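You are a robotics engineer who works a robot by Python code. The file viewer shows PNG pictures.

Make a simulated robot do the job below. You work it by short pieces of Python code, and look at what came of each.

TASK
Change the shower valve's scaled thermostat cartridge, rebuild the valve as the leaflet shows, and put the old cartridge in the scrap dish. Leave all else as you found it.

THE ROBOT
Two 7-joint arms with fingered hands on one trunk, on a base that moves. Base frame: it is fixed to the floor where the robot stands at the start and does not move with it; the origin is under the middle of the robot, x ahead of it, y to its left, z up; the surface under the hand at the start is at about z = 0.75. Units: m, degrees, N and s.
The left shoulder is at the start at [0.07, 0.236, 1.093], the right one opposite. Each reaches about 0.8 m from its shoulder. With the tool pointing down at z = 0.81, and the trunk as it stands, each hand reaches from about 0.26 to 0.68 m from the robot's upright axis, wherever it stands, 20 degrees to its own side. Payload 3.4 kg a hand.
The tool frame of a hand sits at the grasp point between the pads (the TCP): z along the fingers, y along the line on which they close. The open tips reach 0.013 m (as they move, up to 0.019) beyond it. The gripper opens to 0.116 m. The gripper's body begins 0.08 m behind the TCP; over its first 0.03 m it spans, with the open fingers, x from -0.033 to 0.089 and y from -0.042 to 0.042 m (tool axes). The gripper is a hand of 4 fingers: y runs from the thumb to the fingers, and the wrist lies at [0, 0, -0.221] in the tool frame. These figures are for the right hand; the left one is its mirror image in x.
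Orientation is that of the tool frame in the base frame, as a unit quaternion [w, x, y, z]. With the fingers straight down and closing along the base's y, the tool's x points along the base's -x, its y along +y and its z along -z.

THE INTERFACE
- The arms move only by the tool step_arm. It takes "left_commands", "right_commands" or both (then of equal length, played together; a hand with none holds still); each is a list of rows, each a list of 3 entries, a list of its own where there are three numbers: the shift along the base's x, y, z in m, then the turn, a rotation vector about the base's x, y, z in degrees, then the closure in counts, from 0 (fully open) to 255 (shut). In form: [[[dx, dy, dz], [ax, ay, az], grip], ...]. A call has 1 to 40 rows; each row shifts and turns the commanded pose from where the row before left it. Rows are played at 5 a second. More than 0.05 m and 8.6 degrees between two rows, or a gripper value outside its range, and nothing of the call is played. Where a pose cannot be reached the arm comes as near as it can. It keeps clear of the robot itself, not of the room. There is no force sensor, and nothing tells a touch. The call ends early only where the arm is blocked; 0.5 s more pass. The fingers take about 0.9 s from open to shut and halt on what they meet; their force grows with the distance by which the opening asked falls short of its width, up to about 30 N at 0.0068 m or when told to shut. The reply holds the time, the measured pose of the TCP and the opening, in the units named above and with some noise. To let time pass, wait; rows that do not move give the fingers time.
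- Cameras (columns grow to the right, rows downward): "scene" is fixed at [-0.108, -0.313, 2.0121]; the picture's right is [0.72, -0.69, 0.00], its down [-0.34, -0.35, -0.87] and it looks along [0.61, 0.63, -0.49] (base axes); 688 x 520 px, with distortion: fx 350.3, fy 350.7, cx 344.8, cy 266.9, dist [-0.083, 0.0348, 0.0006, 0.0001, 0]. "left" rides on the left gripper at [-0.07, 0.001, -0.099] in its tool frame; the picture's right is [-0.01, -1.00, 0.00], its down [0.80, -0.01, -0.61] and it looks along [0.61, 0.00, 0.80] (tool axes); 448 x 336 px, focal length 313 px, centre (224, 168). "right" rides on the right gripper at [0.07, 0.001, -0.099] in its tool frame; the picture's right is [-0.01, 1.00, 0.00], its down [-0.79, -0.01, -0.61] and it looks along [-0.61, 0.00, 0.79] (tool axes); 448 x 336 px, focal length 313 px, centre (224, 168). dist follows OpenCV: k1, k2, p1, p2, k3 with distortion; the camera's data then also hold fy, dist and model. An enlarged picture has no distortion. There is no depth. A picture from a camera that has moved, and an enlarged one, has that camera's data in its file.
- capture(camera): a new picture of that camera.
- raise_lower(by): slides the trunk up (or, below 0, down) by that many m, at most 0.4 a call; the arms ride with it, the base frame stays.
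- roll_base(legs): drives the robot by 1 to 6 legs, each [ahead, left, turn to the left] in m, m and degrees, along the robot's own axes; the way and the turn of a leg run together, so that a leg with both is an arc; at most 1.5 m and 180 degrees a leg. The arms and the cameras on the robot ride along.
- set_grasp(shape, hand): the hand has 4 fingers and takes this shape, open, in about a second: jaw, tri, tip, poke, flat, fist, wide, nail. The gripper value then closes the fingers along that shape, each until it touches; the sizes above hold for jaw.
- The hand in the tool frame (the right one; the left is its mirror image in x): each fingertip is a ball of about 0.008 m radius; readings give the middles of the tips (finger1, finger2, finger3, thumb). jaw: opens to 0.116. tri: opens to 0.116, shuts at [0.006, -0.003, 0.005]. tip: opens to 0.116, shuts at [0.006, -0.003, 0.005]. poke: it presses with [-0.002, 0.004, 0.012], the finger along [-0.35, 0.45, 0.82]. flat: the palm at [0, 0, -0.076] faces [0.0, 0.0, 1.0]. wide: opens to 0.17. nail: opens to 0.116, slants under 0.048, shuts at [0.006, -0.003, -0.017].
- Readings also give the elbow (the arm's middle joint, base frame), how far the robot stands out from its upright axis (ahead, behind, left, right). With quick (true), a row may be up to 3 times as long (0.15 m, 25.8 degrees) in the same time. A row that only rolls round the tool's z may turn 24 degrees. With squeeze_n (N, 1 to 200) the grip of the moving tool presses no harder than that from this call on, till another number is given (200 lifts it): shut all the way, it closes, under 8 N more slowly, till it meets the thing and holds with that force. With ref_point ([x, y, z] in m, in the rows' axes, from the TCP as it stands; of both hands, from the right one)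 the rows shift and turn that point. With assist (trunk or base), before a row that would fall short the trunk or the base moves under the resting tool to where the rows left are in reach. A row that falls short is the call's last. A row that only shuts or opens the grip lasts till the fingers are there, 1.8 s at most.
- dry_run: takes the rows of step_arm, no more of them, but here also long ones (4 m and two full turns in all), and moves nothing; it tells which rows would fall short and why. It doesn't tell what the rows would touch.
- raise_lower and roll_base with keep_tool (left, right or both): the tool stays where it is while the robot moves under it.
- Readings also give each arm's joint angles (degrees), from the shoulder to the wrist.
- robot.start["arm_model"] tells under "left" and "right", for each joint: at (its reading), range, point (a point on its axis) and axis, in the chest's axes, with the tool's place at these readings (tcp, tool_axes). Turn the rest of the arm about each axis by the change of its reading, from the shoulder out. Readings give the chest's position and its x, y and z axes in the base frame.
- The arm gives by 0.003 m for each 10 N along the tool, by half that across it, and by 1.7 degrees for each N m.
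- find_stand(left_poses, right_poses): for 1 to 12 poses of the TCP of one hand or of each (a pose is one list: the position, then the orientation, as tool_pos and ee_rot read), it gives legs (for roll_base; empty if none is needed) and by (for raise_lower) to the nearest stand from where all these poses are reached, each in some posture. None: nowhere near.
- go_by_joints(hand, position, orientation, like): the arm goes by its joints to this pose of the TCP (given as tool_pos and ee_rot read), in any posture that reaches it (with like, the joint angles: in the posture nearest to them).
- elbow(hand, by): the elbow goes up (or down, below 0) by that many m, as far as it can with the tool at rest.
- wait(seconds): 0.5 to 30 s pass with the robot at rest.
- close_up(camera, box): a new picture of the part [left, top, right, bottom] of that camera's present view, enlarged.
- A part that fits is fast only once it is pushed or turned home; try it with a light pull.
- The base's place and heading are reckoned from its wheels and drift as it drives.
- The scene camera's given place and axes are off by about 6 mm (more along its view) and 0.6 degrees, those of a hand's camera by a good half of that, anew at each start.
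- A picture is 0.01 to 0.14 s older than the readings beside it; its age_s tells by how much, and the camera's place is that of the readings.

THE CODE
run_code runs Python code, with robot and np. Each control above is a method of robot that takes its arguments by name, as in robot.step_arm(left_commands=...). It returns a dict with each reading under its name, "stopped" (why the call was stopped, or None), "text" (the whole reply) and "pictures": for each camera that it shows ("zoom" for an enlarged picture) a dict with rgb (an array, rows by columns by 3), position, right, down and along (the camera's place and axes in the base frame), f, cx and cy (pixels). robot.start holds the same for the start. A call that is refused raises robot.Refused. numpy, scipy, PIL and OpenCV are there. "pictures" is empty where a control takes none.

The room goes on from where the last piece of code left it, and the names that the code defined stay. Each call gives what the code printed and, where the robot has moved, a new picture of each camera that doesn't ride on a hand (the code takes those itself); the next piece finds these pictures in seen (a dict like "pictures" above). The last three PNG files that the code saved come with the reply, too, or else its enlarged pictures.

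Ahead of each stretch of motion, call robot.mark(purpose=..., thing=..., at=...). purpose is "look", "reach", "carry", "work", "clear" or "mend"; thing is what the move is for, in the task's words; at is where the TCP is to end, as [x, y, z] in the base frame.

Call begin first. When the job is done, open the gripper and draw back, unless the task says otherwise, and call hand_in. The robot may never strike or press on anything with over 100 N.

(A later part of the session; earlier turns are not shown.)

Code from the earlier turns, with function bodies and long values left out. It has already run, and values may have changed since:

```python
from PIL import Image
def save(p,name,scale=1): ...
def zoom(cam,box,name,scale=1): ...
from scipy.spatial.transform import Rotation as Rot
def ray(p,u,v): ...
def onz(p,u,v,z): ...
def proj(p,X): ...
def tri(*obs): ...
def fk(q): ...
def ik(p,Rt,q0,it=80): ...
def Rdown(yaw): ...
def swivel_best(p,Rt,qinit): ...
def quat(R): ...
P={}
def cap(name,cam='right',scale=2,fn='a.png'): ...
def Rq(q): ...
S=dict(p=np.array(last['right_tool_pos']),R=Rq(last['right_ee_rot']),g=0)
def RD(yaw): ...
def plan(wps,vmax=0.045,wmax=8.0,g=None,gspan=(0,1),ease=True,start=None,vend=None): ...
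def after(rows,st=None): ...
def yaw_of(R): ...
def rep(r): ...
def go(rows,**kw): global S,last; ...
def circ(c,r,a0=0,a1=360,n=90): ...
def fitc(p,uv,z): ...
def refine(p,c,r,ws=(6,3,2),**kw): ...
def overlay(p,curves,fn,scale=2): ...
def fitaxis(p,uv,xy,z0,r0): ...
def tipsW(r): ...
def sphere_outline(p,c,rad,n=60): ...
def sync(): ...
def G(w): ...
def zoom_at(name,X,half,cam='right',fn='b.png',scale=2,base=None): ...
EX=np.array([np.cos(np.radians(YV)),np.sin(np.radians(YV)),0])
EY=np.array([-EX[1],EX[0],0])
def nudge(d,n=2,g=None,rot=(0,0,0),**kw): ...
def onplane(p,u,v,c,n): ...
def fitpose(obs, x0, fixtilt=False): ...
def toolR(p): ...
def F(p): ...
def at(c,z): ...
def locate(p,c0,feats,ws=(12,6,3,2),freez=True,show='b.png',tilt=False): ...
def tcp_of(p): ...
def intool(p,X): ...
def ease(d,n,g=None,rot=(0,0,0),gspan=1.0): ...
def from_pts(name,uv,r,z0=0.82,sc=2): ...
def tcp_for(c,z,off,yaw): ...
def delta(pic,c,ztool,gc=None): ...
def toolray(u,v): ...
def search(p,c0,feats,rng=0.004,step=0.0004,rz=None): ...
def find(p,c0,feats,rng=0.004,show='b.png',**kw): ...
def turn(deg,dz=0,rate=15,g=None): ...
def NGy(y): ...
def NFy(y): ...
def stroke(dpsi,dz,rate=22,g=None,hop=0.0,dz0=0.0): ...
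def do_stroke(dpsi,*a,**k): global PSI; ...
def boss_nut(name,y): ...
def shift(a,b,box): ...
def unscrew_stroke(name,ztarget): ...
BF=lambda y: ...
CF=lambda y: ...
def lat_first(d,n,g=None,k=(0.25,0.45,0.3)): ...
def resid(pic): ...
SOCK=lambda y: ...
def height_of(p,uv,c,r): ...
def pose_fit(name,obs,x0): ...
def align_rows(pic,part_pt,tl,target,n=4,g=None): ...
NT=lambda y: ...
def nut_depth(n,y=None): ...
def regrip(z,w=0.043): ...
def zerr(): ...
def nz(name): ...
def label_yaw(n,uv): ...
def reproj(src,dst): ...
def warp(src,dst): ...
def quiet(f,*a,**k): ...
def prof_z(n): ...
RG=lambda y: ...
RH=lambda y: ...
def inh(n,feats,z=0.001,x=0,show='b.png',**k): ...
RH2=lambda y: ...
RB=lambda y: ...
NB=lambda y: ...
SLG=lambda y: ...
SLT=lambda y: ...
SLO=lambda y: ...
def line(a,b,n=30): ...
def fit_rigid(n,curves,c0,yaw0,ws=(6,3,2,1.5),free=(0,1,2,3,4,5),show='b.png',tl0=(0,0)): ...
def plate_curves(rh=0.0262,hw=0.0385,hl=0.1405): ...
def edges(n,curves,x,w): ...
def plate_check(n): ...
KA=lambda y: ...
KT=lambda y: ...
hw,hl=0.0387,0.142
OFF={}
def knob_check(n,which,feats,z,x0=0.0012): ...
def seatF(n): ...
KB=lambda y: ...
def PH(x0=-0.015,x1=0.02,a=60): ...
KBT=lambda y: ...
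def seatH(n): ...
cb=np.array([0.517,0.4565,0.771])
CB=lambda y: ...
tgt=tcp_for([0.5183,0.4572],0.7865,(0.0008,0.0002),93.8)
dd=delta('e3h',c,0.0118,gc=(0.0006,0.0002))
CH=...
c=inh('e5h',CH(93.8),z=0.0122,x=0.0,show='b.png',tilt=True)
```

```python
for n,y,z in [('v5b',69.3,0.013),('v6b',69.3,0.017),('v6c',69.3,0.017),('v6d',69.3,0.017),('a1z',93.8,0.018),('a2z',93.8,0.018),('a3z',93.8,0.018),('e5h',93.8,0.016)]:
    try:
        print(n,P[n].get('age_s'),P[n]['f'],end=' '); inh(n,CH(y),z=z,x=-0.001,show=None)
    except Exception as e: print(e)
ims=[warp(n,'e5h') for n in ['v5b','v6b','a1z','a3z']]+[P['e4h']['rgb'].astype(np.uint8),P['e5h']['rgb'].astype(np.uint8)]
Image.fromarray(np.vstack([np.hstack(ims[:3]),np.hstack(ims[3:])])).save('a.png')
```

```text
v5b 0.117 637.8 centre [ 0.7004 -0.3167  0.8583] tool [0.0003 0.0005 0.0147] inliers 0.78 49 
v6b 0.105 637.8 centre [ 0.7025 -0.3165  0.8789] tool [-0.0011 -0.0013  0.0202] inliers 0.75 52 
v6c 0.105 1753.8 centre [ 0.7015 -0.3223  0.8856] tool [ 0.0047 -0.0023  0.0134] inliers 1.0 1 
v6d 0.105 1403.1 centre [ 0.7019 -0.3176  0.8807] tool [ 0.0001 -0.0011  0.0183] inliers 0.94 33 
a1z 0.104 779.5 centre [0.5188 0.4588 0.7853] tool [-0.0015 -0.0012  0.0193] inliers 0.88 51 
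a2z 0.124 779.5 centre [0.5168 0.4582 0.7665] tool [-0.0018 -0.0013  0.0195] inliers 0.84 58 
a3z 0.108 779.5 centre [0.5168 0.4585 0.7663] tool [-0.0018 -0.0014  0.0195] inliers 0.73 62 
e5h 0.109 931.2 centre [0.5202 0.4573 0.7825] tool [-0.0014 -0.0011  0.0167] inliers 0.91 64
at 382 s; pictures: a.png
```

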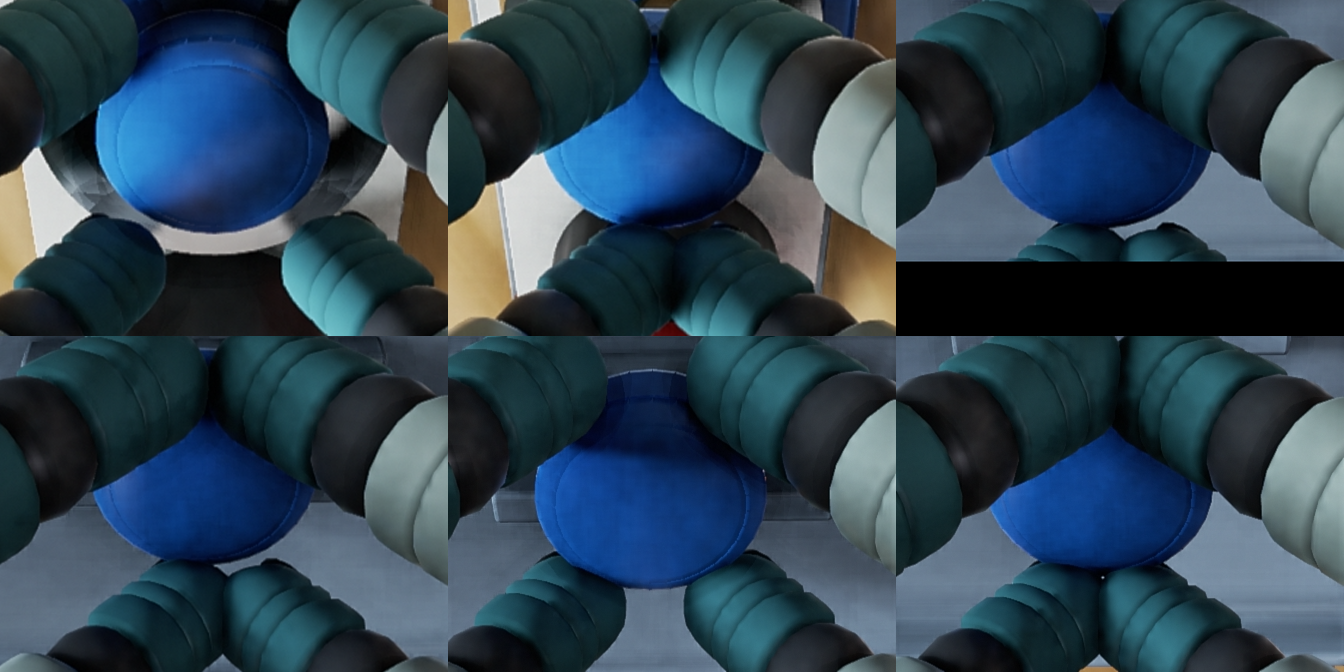

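```python
KC=np.array([0.7019,-0.3179,0])+RD(69.3).apply([0.0011,0.0005,0])
tgt=tcp_for(KC,0.894,(-0.0012,-0.0011),69.3); print(KC,tgt)
rows=plan([(S['p']+[0.004,-0.012,0.03],S['R']),(np.array([0.57,0.25,0.88]),RD(88)),(at(tgt,0.918)+[-0.018,0.07,0],RD(70.5)),(tgt,RD(69.3))],vmax=0.045)
print(len(rows)); go(rows)
cap('e6',fn='a.png'); print(resid('e6'))
zoom_at('e6h',tcp_of('e6')-[0,0,0.005],75,fn=None)
c=inh('e6h',CH(69.3),z=0.017,x=-0.0012,show='b.png',tilt=True)
zoom_at('e6k',at(KC,0.858),85,fn=None)
KK=lambda y:[(0.0268,0,y+85,y+275),(0.0132,0,y+150,y+210)]
k=find('e6k',at(KC,0.861),KK(69.3),show='c.png')
print('knob-cap',np.round(1000*np.array([(k-c)@EX,(k-c)@EY,(k-c)[2]]),2))
```

```text
[ 0.701  -0.3188  0.    ] [ 0.6996 -0.3195  0.894 ]
21
t 387.6 stopped None pos [ 0.6986 -0.3201  0.8957] cmd [ 0.6996 -0.3195  0.894 ] err mm [-1.  -0.6  1.7] yaw 69.5 rot err [-0.03 -0.16  0.18] w 0.0052 
  q [73.6, 137.3, -88.2, 80.3, -76.5, 82.8, 14.2] elbow [0.4041, -0.2592, 1.1489] chest [0.1191, 0.0967, 1.0972] 
  tips [[0.0185, 0.0062, 0.0022], [-0.0195, 0.0042, 0.0018], [-0.0186, -0.0066, 0.0023], [0.0198, -0.005, 0.0013]]
[-0.0018 -0.0015  0.002 ]
centre [ 0.6995 -0.32    0.8774] tool [-0.0026 -0.0018  0.0189] inliers 0.85 53 ('tilt', array([-4.3,  1.4]))
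centre [ 0.699  -0.3194  0.862 ] tool [-0.003  -0.001   0.0343] inliers 0.93 56 
knob-cap [  0.38   0.74 -15.43]
at 388 s; pictures: scene, a.png, b.png, c.png
```

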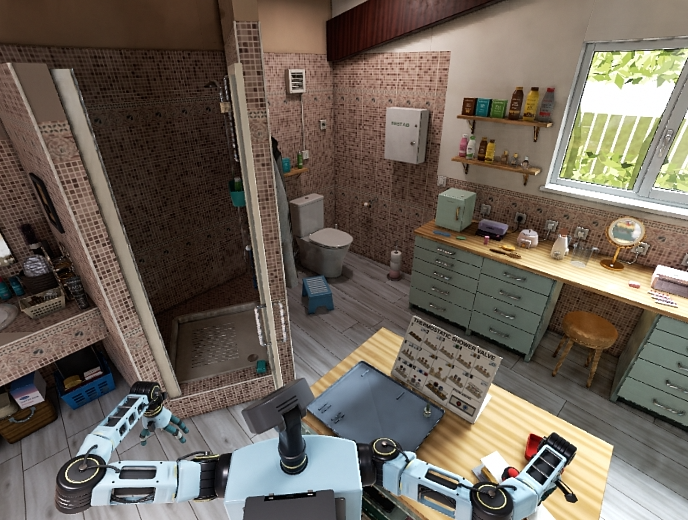

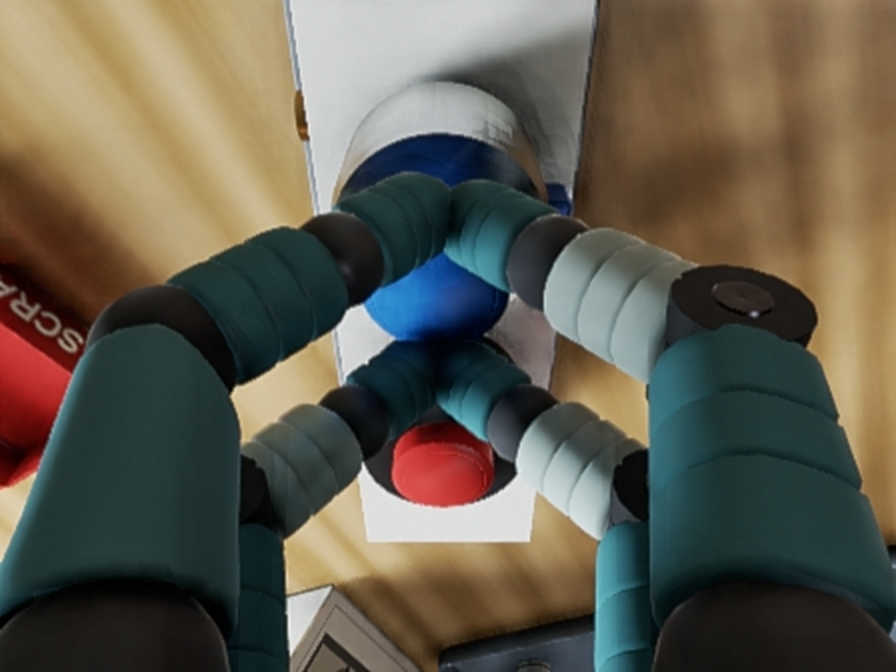

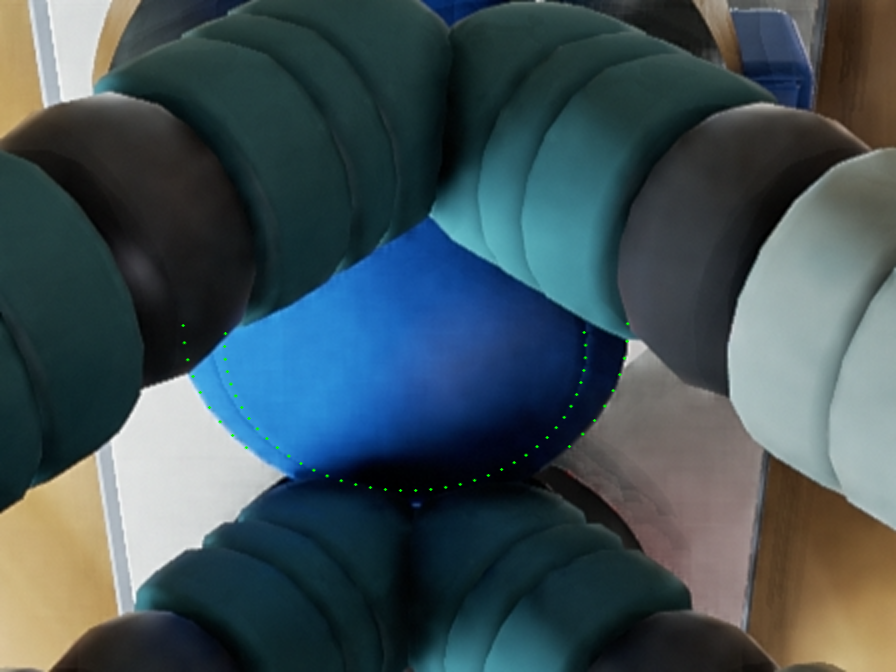

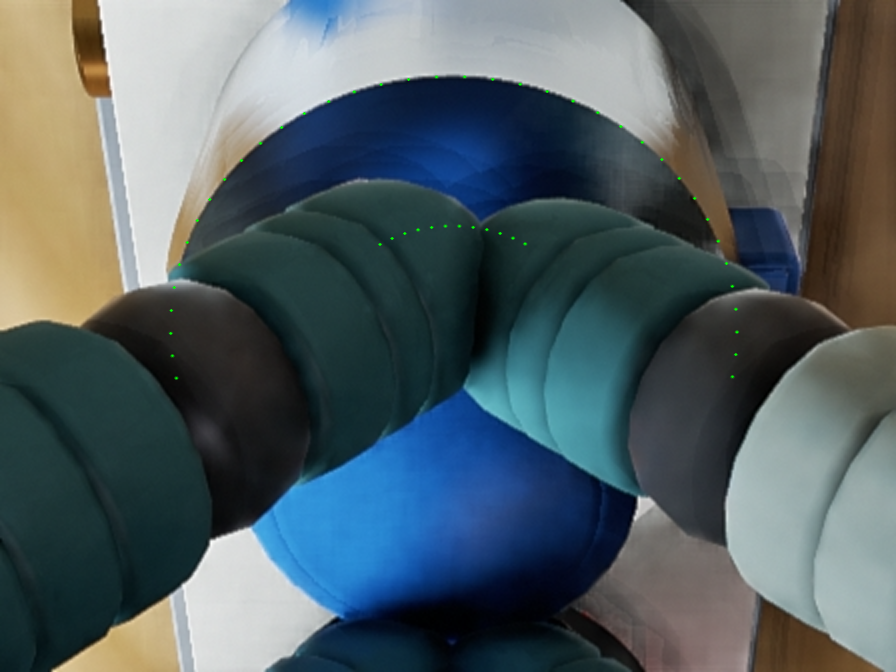

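```python
o=[([(214,350),(218,385),(235,420),(262,450),(587,325),(585,365),(570,410),(545,445),(510,470)],0.0131,0.0106),
([(190,375),(205,410),(240,448),(285,476),(629,345),(620,385),(595,430),(550,468)],0.0162,0.0085)]
x,tl,f=pose_fit('e6h',o,c); print(x,intool('e6h',x),np.degrees(tl),f)
o5=[([(214,320),(222,365),(245,405),(591,300),(587,345),(570,390),(540,425),(500,450),(410,468)],0.0131,0.0106),
([(189,345),(205,385),(240,425),(275,447),(634,315),(622,365),(595,410),(550,445)],0.0162,0.0085)]
x5,tl5,f5=pose_fit('e5h',o5,tcp_of('e5h')-[0,0,0.0166]); print(intool('e5h',x5),np.degrees(tl5),f5)
PV4=[line([-0.098,hw,0],[-0.062,hw,0],30),line([-0.098,-hw,0],[-0.062,-hw,0],30),line([0.10,hw,0],[0.138,hw,0],20),line([0.10,-hw,0],[0.138,-hw,0],20),line([hl,-0.033,0],[hl,0.033,0],25)]
xp=fit_rigid('e6',PV4,[0.7115,-0.282,0.8245],69.4,ws=(6,4,2,1.5),show='a.png',free=(0,1,2,3))
k=locate('e6k',at(k,xp[2]+0.0374),[(0.0268,0,69.3+110,69.3+250)],ws=(4,2,1.5),freez=False,show=None)
v=xp[:3]-0.0406*EX+OFF['FLOW']
for nm,q in [('knob',k),('stem',v)]: print(nm,np.round(1000*np.array([(q-x)@EX,(q-x)@EY,(q-x)[2]]),2))
Image.fromarray(np.hstack([warp('e5h','e6h'),P['e6h']['rgb'].astype(np.uint8)])).resize((1792,672),Image.LANCZOS).save('b.png')
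```

```text
[ 0.6985 -0.3225  0.8814] [ 0.0001 -0.0017  0.0148] [-3.4137  3.1614] [-0.5  1.2  2.1  2.5  1.9 -0.6 -1.1 -0.2 -0.3 -2.8 -0.7 -0.3 -0.9 -0.3
 -0.   0.7  0.1]
[ 0.0012 -0.0011  0.0132] [-1.8836  1.8884] [-0.5  1.3  2.4  0.9 -0.9 -0.5 -0.3 -0.4 -1.2 -2.6  0.   0.8 -0.3 -0.1
  0.4  1.2 -0.1]
e6 c [ 0.7123 -0.2812  0.8238] tool [-0.0434 -0.0001  0.0723] yaw 69.5 tool yaw 69.59 tilt [0. 0.] inl 0.98 102
centre [ 0.6991 -0.3192  0.8612] tool [-0.0032 -0.001   0.035 ] inliers 0.98 45 
knob [  3.31   0.66 -20.21]
stem [  2.98   1.02 -57.61]
at 388 s; pictures: a.png, b.png
```

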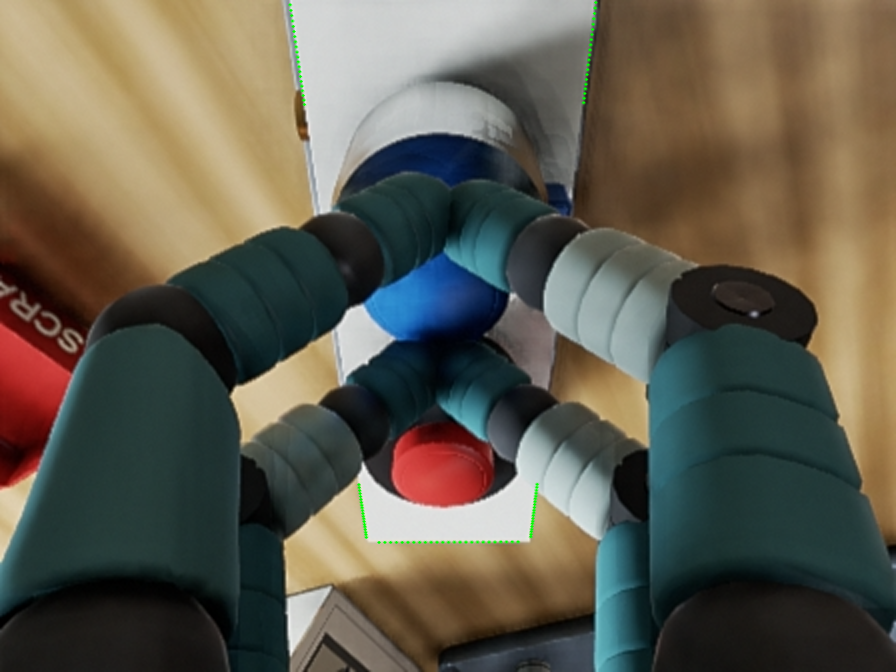

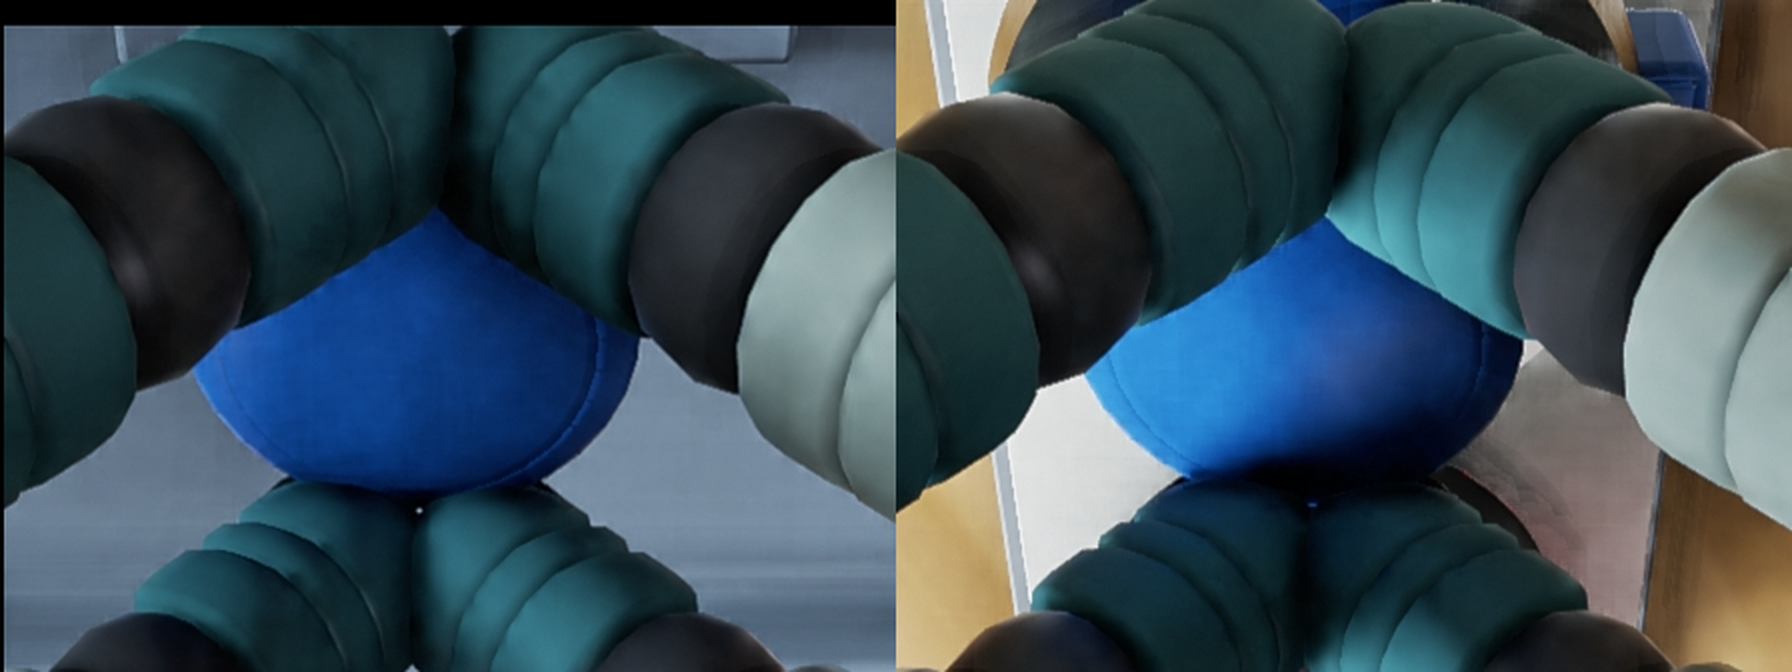

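```python
go(lat_first(0.0023*EX+0.0012*EY+np.array([0,0,-0.009]),4,k=(0.4,0.4,0.2)))
cap('e7',fn=None); print(resid('e7'))
zoom_at('e7h',tcp_of('e7')-[0,0,0.005],75,fn='b.png')
zoom_at('e7k',at(KC,0.858),85,fn=None)
xp=fit_rigid('e7',[line([-0.094,hw,0],[-0.062,hw,0],30),line([-0.094,-hw,0],[-0.062,-hw,0],30)]+PV4[2:],[0.7123,-0.2812,0.824],69.4,ws=(8,6,4,2,1.5),show='a.png',free=(0,1,2,3))
k=locate('e7k',at(xp[:3]-0.0406*EX+OFF['FLOW'],xp[2]+0.0374),[(0.0268,0,69.3+130,69.3+230)],ws=(6,4,2,1.5),freez=False,show='c.png')
print('stem in tool',intool('e7',at(xp[:3]-0.0406*EX+OFF['FLOW'],xp[2]+0.0374)))
```

```text
t 388.8 stopped None pos [ 0.6974 -0.3172  0.8864] cmd [ 0.6993 -0.3169  0.885 ] err mm [-1.9 -0.3  1.4] yaw 69.5 rot err [-0.03 -0.16  0.18] w 0.0052 
  q [74.0, 137.4, -89.6, 81.4, -76.7, 81.4, 15.0] elbow [0.3949, -0.2584, 1.1478] chest [0.119, 0.0967, 1.0972] 
  tips [[0.0185, 0.0062, 0.0022], [-0.0195, 0.0042, 0.0018], [-0.0186, -0.0066, 0.0023], [0.0198, -0.005, 0.0013]]
[-0.0022  0.0004  0.0011]
e7 c [ 0.7134 -0.2787  0.8232] tool [-0.0406 -0.0025  0.0627] yaw 69.45 tool yaw 69.48 tilt [0. 0.] inl 0.98 104
centre [ 0.6997 -0.3172  0.8606] tool [ 0.0003 -0.0033  0.0253] inliers 1.0 33 
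stem in tool [-0.0001 -0.0031  0.0253]
at 389 s; pictures: scene, b.png, a.png, c.png
```

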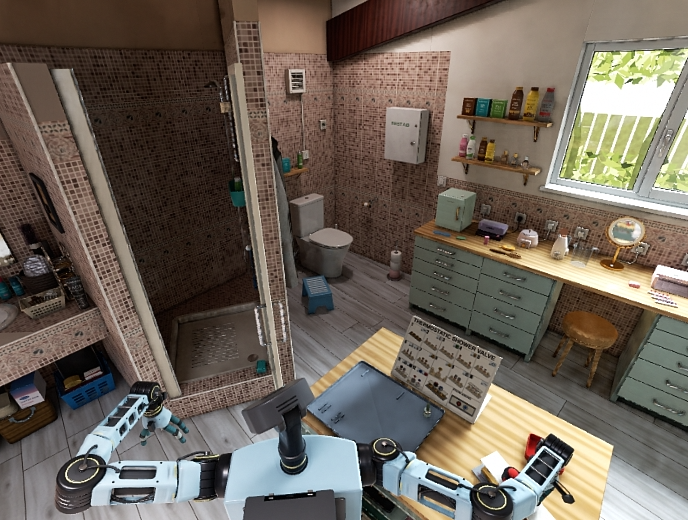

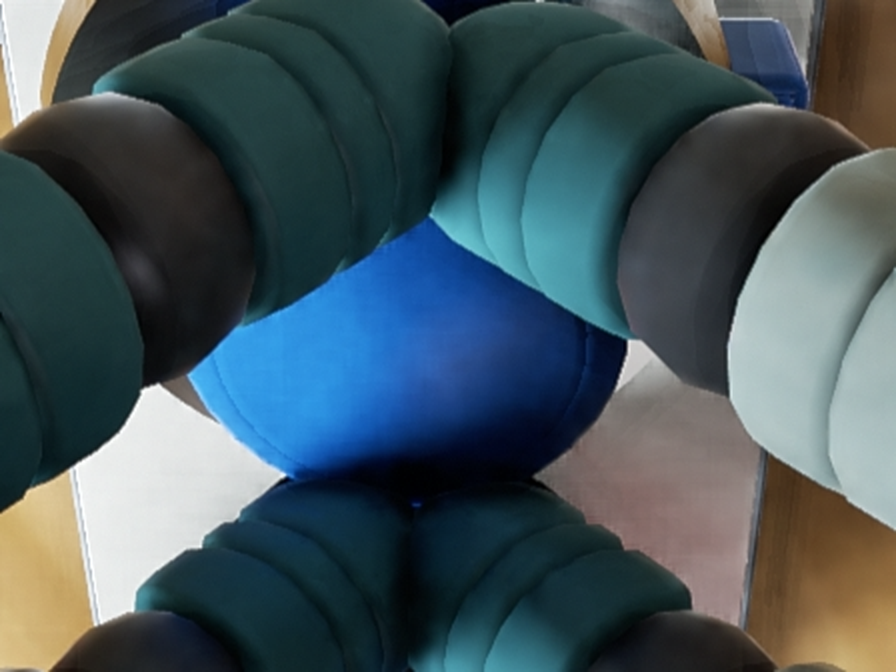

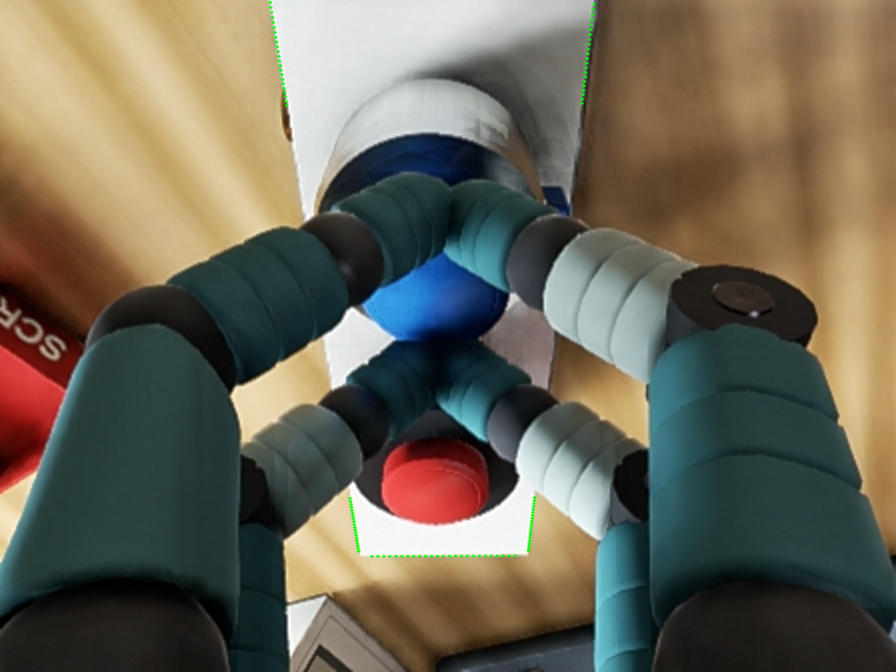

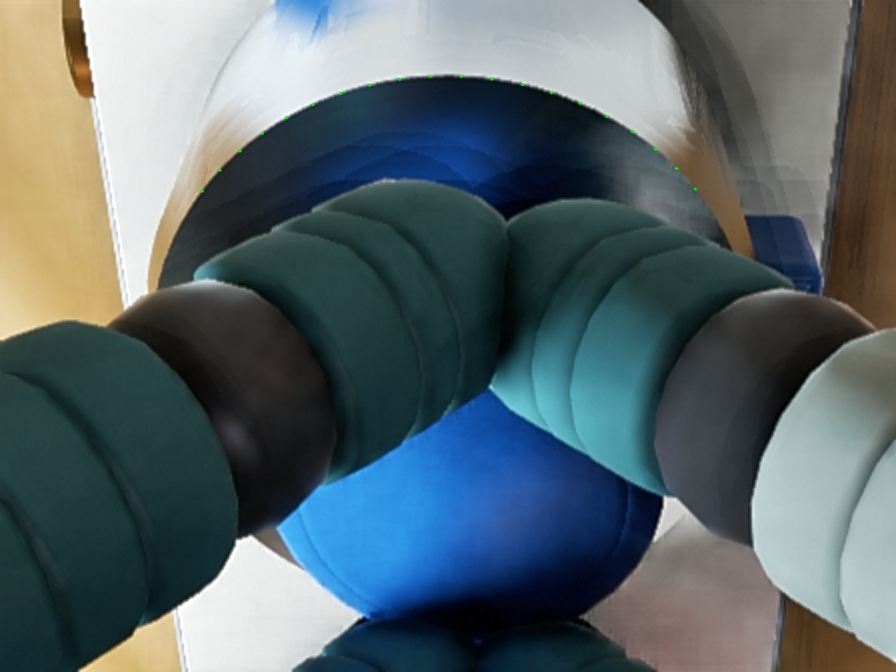

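```python
go(lat_first(-0.0013*EY+np.array([0,0,-0.0105]),6,k=(0.7,0.3)))
cap('e8',fn=None); print(resid('e8'))
zoom_at('e8h',tcp_of('e8')-[0,0,0.005],75,fn='b.png')
xp=fit_rigid('e8',[line([-0.090,hw,0],[-0.062,hw,0],30),line([-0.090,-hw,0],[-0.062,-hw,0],30)]+PV4[2:],[0.713,-0.280,0.824],69.4,ws=(8,6,4,2,1.5),show='a.png',free=(0,1,2,3))
print('knob top in tool',intool('e8',at(xp[:3]-0.0406*EX+OFF['FLOW'],xp[2]+0.0374)))
```

```text
t 390.6 stopped None pos [ 0.7001 -0.318   0.8769] cmd [ 0.7005 -0.3174  0.8745] err mm [-0.4 -0.6  2.4] yaw 69.5 rot err [-0.03 -0.16  0.18] w 0.0052 
  q [75.4, 136.9, -90.9, 81.0, -77.7, 80.8, 15.0] elbow [0.403, -0.2631, 1.1404] chest [0.1194, 0.0964, 1.0942] 
  tips [[0.0185, 0.0062, 0.0022], [-0.0195, 0.0042, 0.0018], [-0.0186, -0.0066, 0.0023], [0.0198, -0.005, 0.0013]]
[-0.0018 -0.0004  0.002 ]
e8 c [ 0.7121 -0.2801  0.8235] tool [-0.0402 -0.0007  0.0525] yaw 69.4 tool yaw 69.46 tilt [0. 0.] inl 1.0 118
knob top in tool [ 0.0003 -0.0013  0.0151]
at 391 s; pictures: scene, b.png, a.png
```

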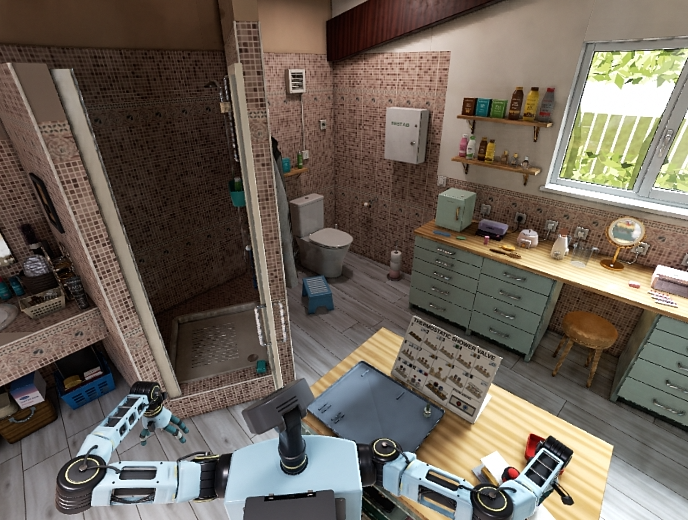

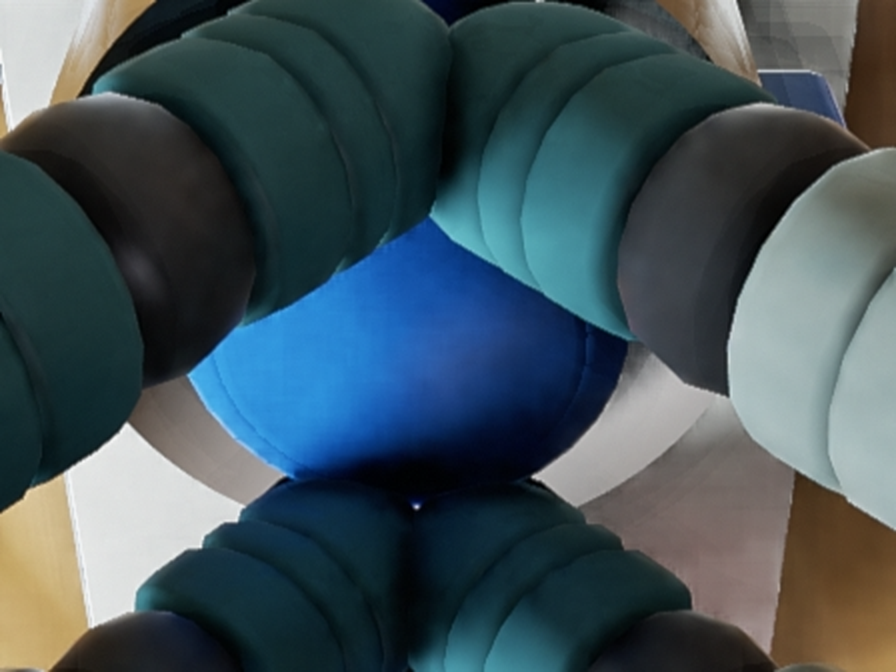

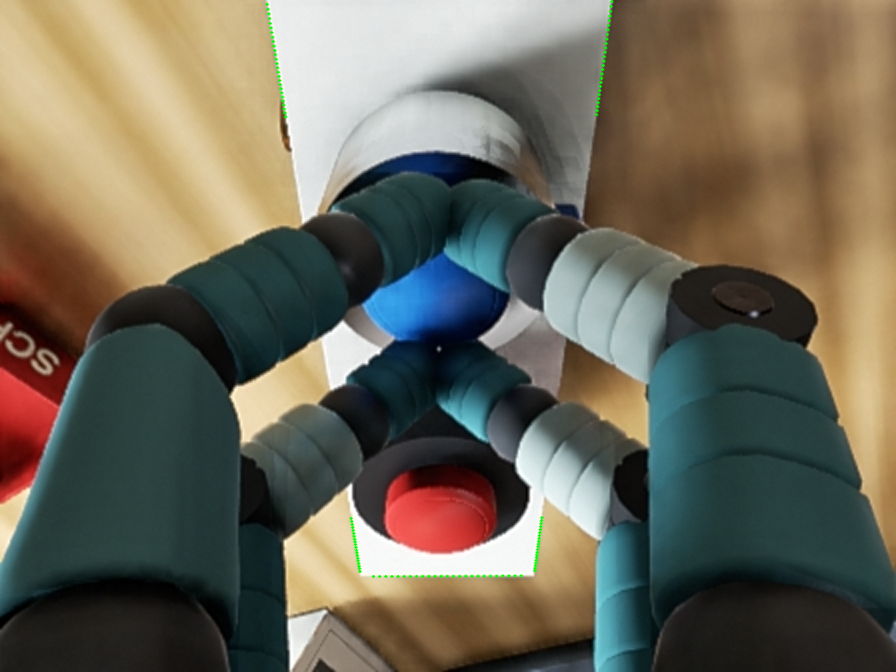

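```python
robot.mark(purpose='work',thing='blue cap',at=[0.7005,-0.3174,0.873])
go(ease([0,0,-0.005],3)+[[[0,0,0],[0,0,0],255]])
def capchk(n):
    cap(n,fn=None); print(resid(n))
    zoom_at(n+'h',tcp_of(n)-[0,0,0.005],75,fn='b.png')
    xp=quiet(fit_rigid,n,[line([-0.090,hw,0],[-0.062,hw,0],30),line([-0.090,-hw,0],[-0.062,-hw,0],30)]+PV4[2:],[0.713,-0.280,0.824],69.4,ws=(8,6,4,2,1.5),show='a.png',free=(0,1,2,3))
    kt=at(xp[:3]-0.0406*EX+OFF['FLOW'],xp[2]+0.0374); print('knob top in tool',intool(n,kt)); return kt
kt=capchk('e9')
```

```text
t 391.5 stopped None pos [ 0.6988 -0.3173  0.8753] cmd [ 0.7005 -0.3174  0.8695] err mm [-1.7  0.1  5.8] yaw 69.5 rot err [ 0.01 -0.41  0.18] w 0.0052 
  q [75.6, 136.8, -91.3, 80.9, -77.7, 80.4, 15.0] elbow [0.403, -0.2631, 1.1404] chest [0.1186, 0.0969, 1.0958] 
  tips [[0.0185, 0.0062, 0.0022], [-0.0195, 0.0042, 0.0018], [-0.0186, -0.0066, 0.0023], [0.0198, -0.005, 0.0013]]
[-0.0021 -0.0009  0.0057]
knob top in tool [-0.0003 -0.0017  0.0142]
at 392 s; pictures: scene, b.png, a.png
```

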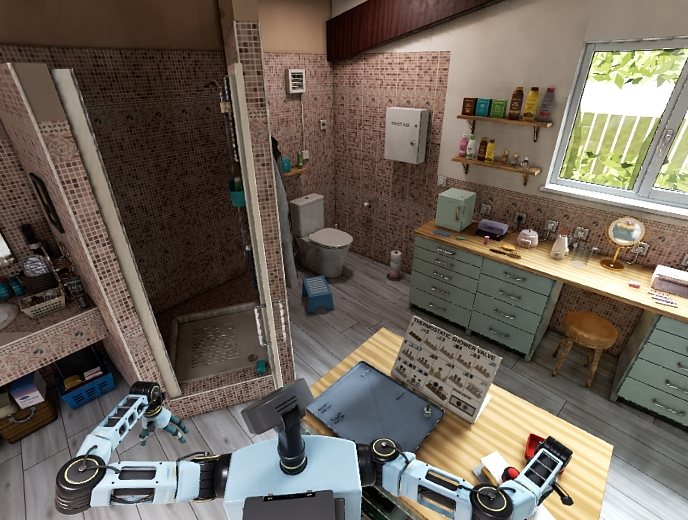

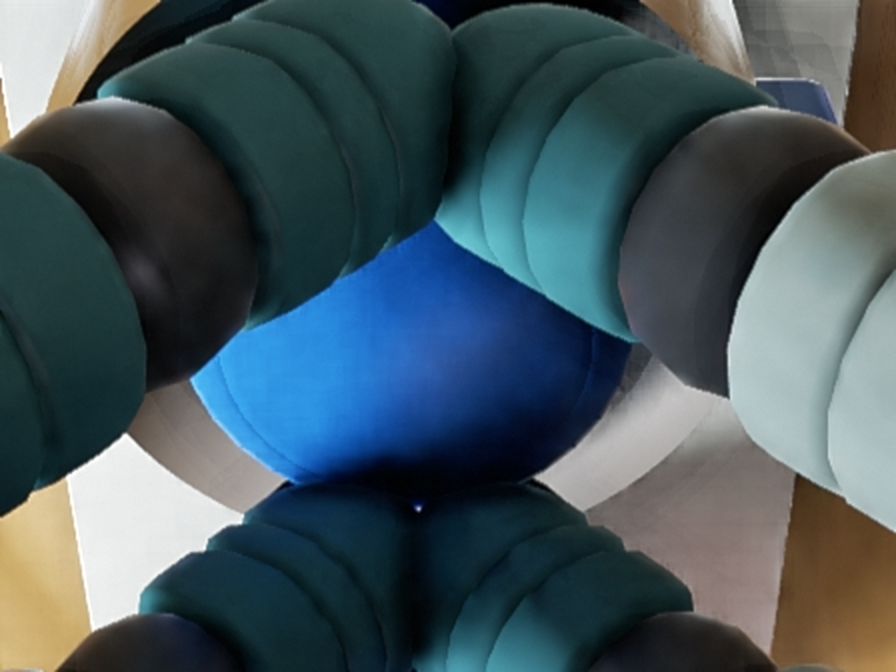

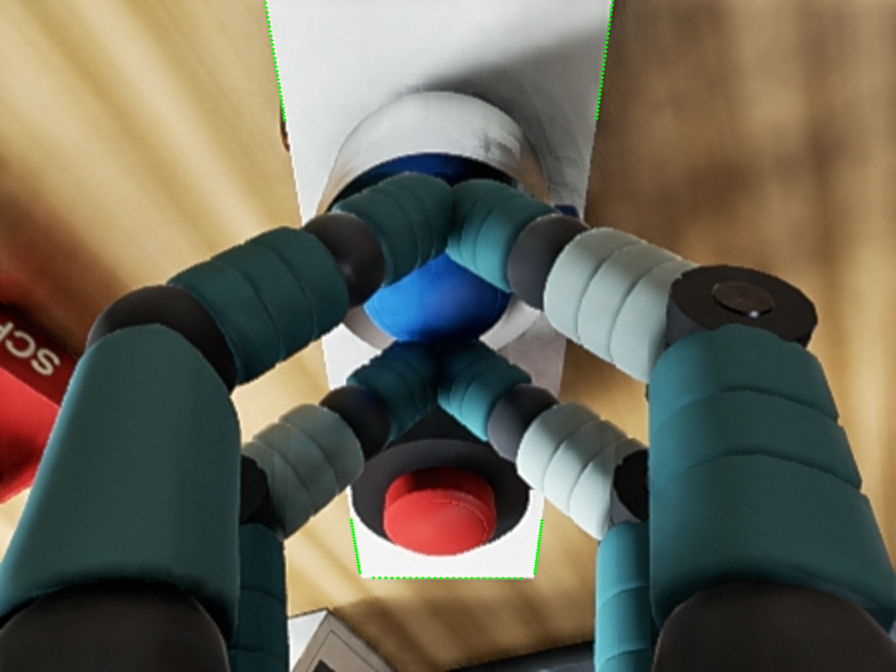

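```python
go([[[0,0,-0.0025],[0,0,0],255],[[0,0,0],[0,0,0],255]])
kt=capchk('e10')
robot.mark(purpose='clear',thing='blue cap',at=[0.7005,-0.3174,0.89])
go([[[0,0,0.0035],[0,0,0],255],[[0,0,0.003],[0,0,0],255],[[0,0,0.001],[0,0,0],G(0.015)],[[0,0,0.002],[0,0,0],G(0.034)],[[0,0,0.002],[0,0,0],G(0.04)]])
cap('e11',fn='a.png'); zoom_at('e11h',at(kt,0.865),110,fn=None)
k=find('e11h',kt,[(0.0268,0,69.3+40,69.3+320)],show=None)
c=find('e11h',kt,CB(69.3),show='b.png',tilt=True); print('cap-knob',c-k)
for n in ['v4b','v3b']:
    k0=find(n,[0.7007,-0.3171,0.861],[(0.0268,0,69.3+40,69.3+320)],show=None)
    c0=find(n,k0,CB(69.3),show='c.png' if n=='v4b' else None,tilt=True); print(n,'cap-knob',c0-k0)
```

```text
t 392.0 stopped None pos [ 0.6987 -0.3172  0.8752] cmd [ 0.7005 -0.3174  0.867 ] err mm [-1.8  0.2  8.2] yaw 69.5 rot err [-0.09 -0.48  0.18] w 0.0053 
  q [75.6, 136.8, -91.4, 81.0, -77.7, 80.2, 15.0] elbow [0.403, -0.2631, 1.1404] chest [0.1181, 0.0972, 1.0958] 
  tips [[0.0185, 0.0062, 0.0022], [-0.0195, 0.0042, 0.0018], [-0.0186, -0.0066, 0.0023], [0.0198, -0.005, 0.0013]]
[-0.0026 -0.      0.0084]
knob top in tool [-0.001  -0.0018  0.0142]
t 393.6 stopped None pos [ 0.699  -0.3167  0.8817] cmd [ 0.7005 -0.3174  0.8785] err mm [-1.5  0.7  3.2] yaw 69.5 rot err [ 0.13 -0.19  0.18] w 0.0386 
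  q [74.8, 137.0, -90.3, 81.0, -77.2, 81.2, 15.0] elbow [0.4008, -0.2618, 1.1452] chest [0.12, 0.0978, 1.0957] 
  tips [[0.0188, 0.0278, 0.0045], [-0.019, 0.0278, 0.0052], [-0.02, -0.0284, 0.0043], [0.0184, -0.0278, 0.0042]]
centre [ 0.7011 -0.3192  0.8602] tool [ 0.0004 -0.0022  0.0195] inliers 0.9 83 
centre [ 0.7015 -0.3188  0.8595] tool [-0.0001 -0.0024  0.0203] inliers 0.9 205 ('tilt', array([ 0.7, -0.9]))
cap-knob [ 0.0004  0.0003 -0.0008]
centre [ 0.7004 -0.3185  0.8609] tool [0.0034 0.0008 0.012 ] inliers 0.84 37 
centre [ 0.7007 -0.3182  0.8602] tool [0.003  0.0006 0.0127] inliers 0.85 188 ('tilt', array([ 0.7, -0.5]))
v4b cap-knob [ 0.0003  0.0003 -0.0007]
centre [ 0.7    -0.319   0.8607] tool [0.0033 0.0022 0.012 ] inliers 0.94 67 
centre [ 0.7001 -0.3187  0.8604] tool [0.003  0.0021 0.0124] inliers 0.89 175 ('tilt', array([ 0.7, -0.6]))
v3b cap-knob [ 0.0002  0.0002 -0.0004]
at 394 s; pictures: scene, a.png, b.png, c.png
```

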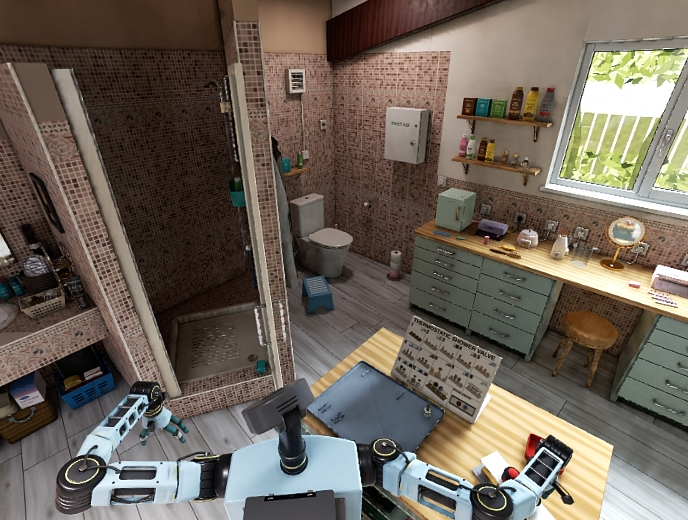

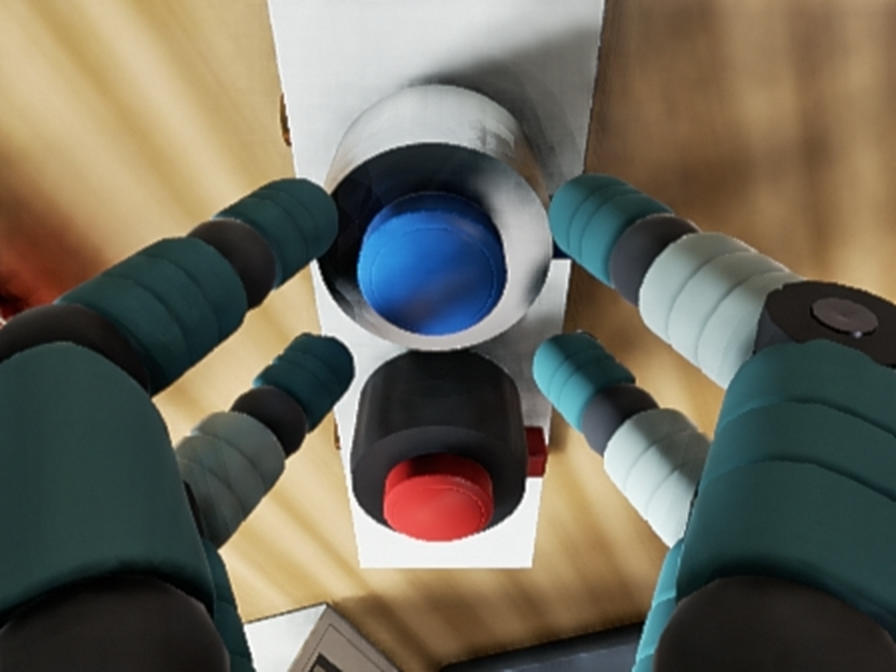

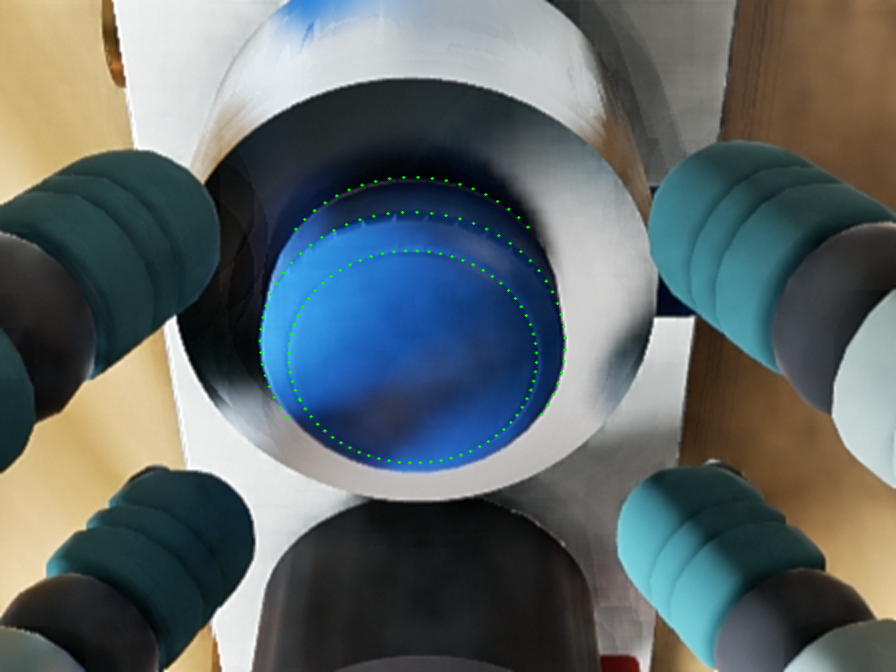

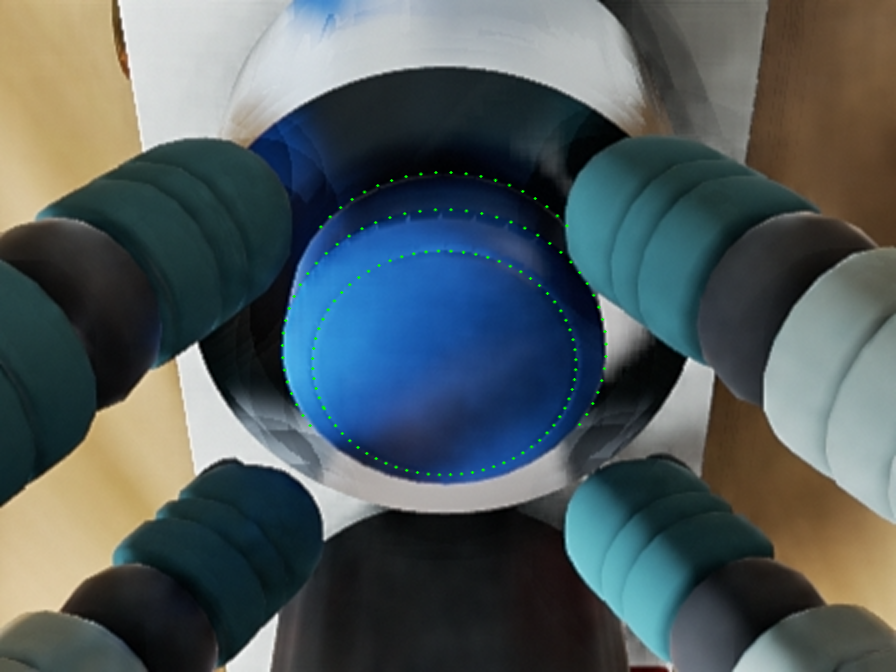

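```python
def RT(az,th):
    u=np.array([np.cos(np.radians(az)),np.sin(np.radians(az)),0]); a=np.cross(u,[0,0,1])
    return Rot.from_rotvec(a*np.radians(th))*RD(az+180)
PNv=np.array([0.0201,0.0002,0.005])
old=np.array([0.798,0.131,0.829])
def tcp_pinch(pt,az,th): return np.array(pt)-RT(az,th).apply(PNv)
print(RT(12,38).as_matrix())
TH=38
hov=tcp_pinch(old+[0,0,-0.0165+0.032],12,TH)
wps=[(S['p']+[0,0.002,0.03],RD(74)),(np.array([0.725,-0.17,0.925]),RT(-62,10)),(at(hov,0.895)+[-0.012,-0.07,0],RT(-3,32)),(hov,RT(12,TH))]
rows=plan(wps,g=G(0.03),gspan=(0.3,0.8)); print(len(rows),hov)
r=robot.dry_run(right_commands=rows); print(r['text'])
st=after(rows)
for pt in [(0.945,-0.285),(0.955,-0.295),(0.964,-0.297)]:
    w2=[(tcp_pinch([0.81,0.09,0.885],8,TH),RT(8,TH)),(tcp_pinch([pt[0]-0.03,pt[1]+0.08,0.875],-20,TH),RT(-20,TH)),(tcp_pinch([pt[0],pt[1],0.81],-26,TH),RT(-26,TH))]
    rows2=plan(w2,start=st,vmax=0.048)
    allr=rows+rows2
    print(pt,len(allr)); 
    try: print(robot.dry_run(right_commands=allr)['text'])
    except Exception as e: print(e)
zoom('scene',[510,420,580,490],'a.png')
```

```text
[[ 0.7708  0.2079  0.6022]
 [ 0.1638 -0.9781  0.128 ]
 [ 0.6157  0.     -0.788 ]]
19 [0.7795 0.1273 0.8361]
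every row is in reach
right fingertips at the last pose, as now bent (base frame): [[0.802, 0.104, 0.846], [0.772, 0.097, 0.823], [0.761, 0.152, 0.823], [0.789, 0.158, 0.845]]
(0.945, -0.285) 31
every row is in reach
right fingertips at the last pose, as now bent (base frame): [[0.931, -0.309, 0.812], [0.904, -0.296, 0.788], [0.928, -0.246, 0.788], [0.955, -0.259, 0.811]]
(0.955, -0.295) 32
every row is in reach
right fingertips at the last pose, as now bent (base frame): [[0.941, -0.319, 0.812], [0.914, -0.306, 0.789], [0.939, -0.256, 0.788], [0.965, -0.269, 0.811]]
(0.964, -0.297) 32
every row is in reach
right fingertips at the last pose, as now bent (base frame): [[0.95, -0.322, 0.812], [0.923, -0.309, 0.789], [0.947, -0.258, 0.788], [0.974, -0.271, 0.811]]
at 394 s; pictures: scene, a.png
```

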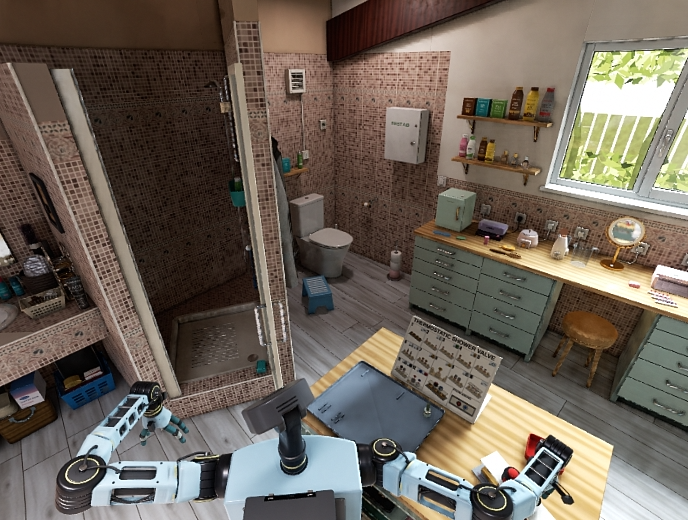

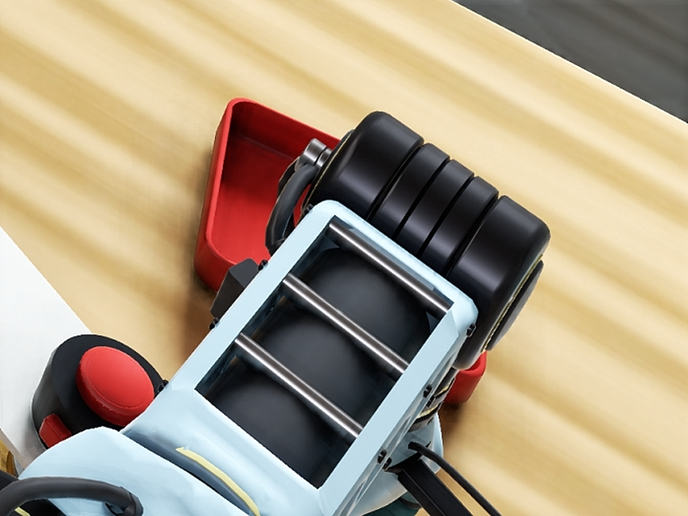

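```python
robot.mark(purpose='reach',thing='old cartridge',at=list(map(float,tcp_pinch(old+[0,0,-0.0165],12,TH))))
go(rows)
cap('f1',fn='a.png'); print(resid('f1'))
zoom_at('f1h',old-[0,0,0.02],70,fn=None)
CO=[(0.0061,0,0,359),(0.0046,0.0015,0,359),(0.0148,-0.0404,0,359)]
c=find('f1h',old,CO,show='b.png')
zoom('scene',[468,445,568,520],'c.png')
```

```text
t 398.7 stopped None pos [0.7776 0.1283 0.8393] cmd [0.7795 0.1273 0.8361] err mm [-1.9  1.   3.2] yaw -168.1 rot err [-0.26  0.3  -0.05] w 0.0302 
  q [54.0, 100.0, -73.0, 124.3, -135.5, 60.6, -7.7] elbow [0.5553, -0.1767, 1.1149] chest [0.1193, 0.0993, 1.0946] 
  tips [[0.0191, 0.0214, 0.0035], [-0.0193, 0.0232, 0.005], [-0.018, -0.023, 0.0047], [0.0179, -0.0237, 0.0052]]
[-0.001   0.0008  0.0027]
centre [0.7972 0.1311 0.8273] tool [0.0076 0.0005 0.0197] inliers 0.88 290
at 399 s; pictures: scene, a.png, b.png, c.png
```

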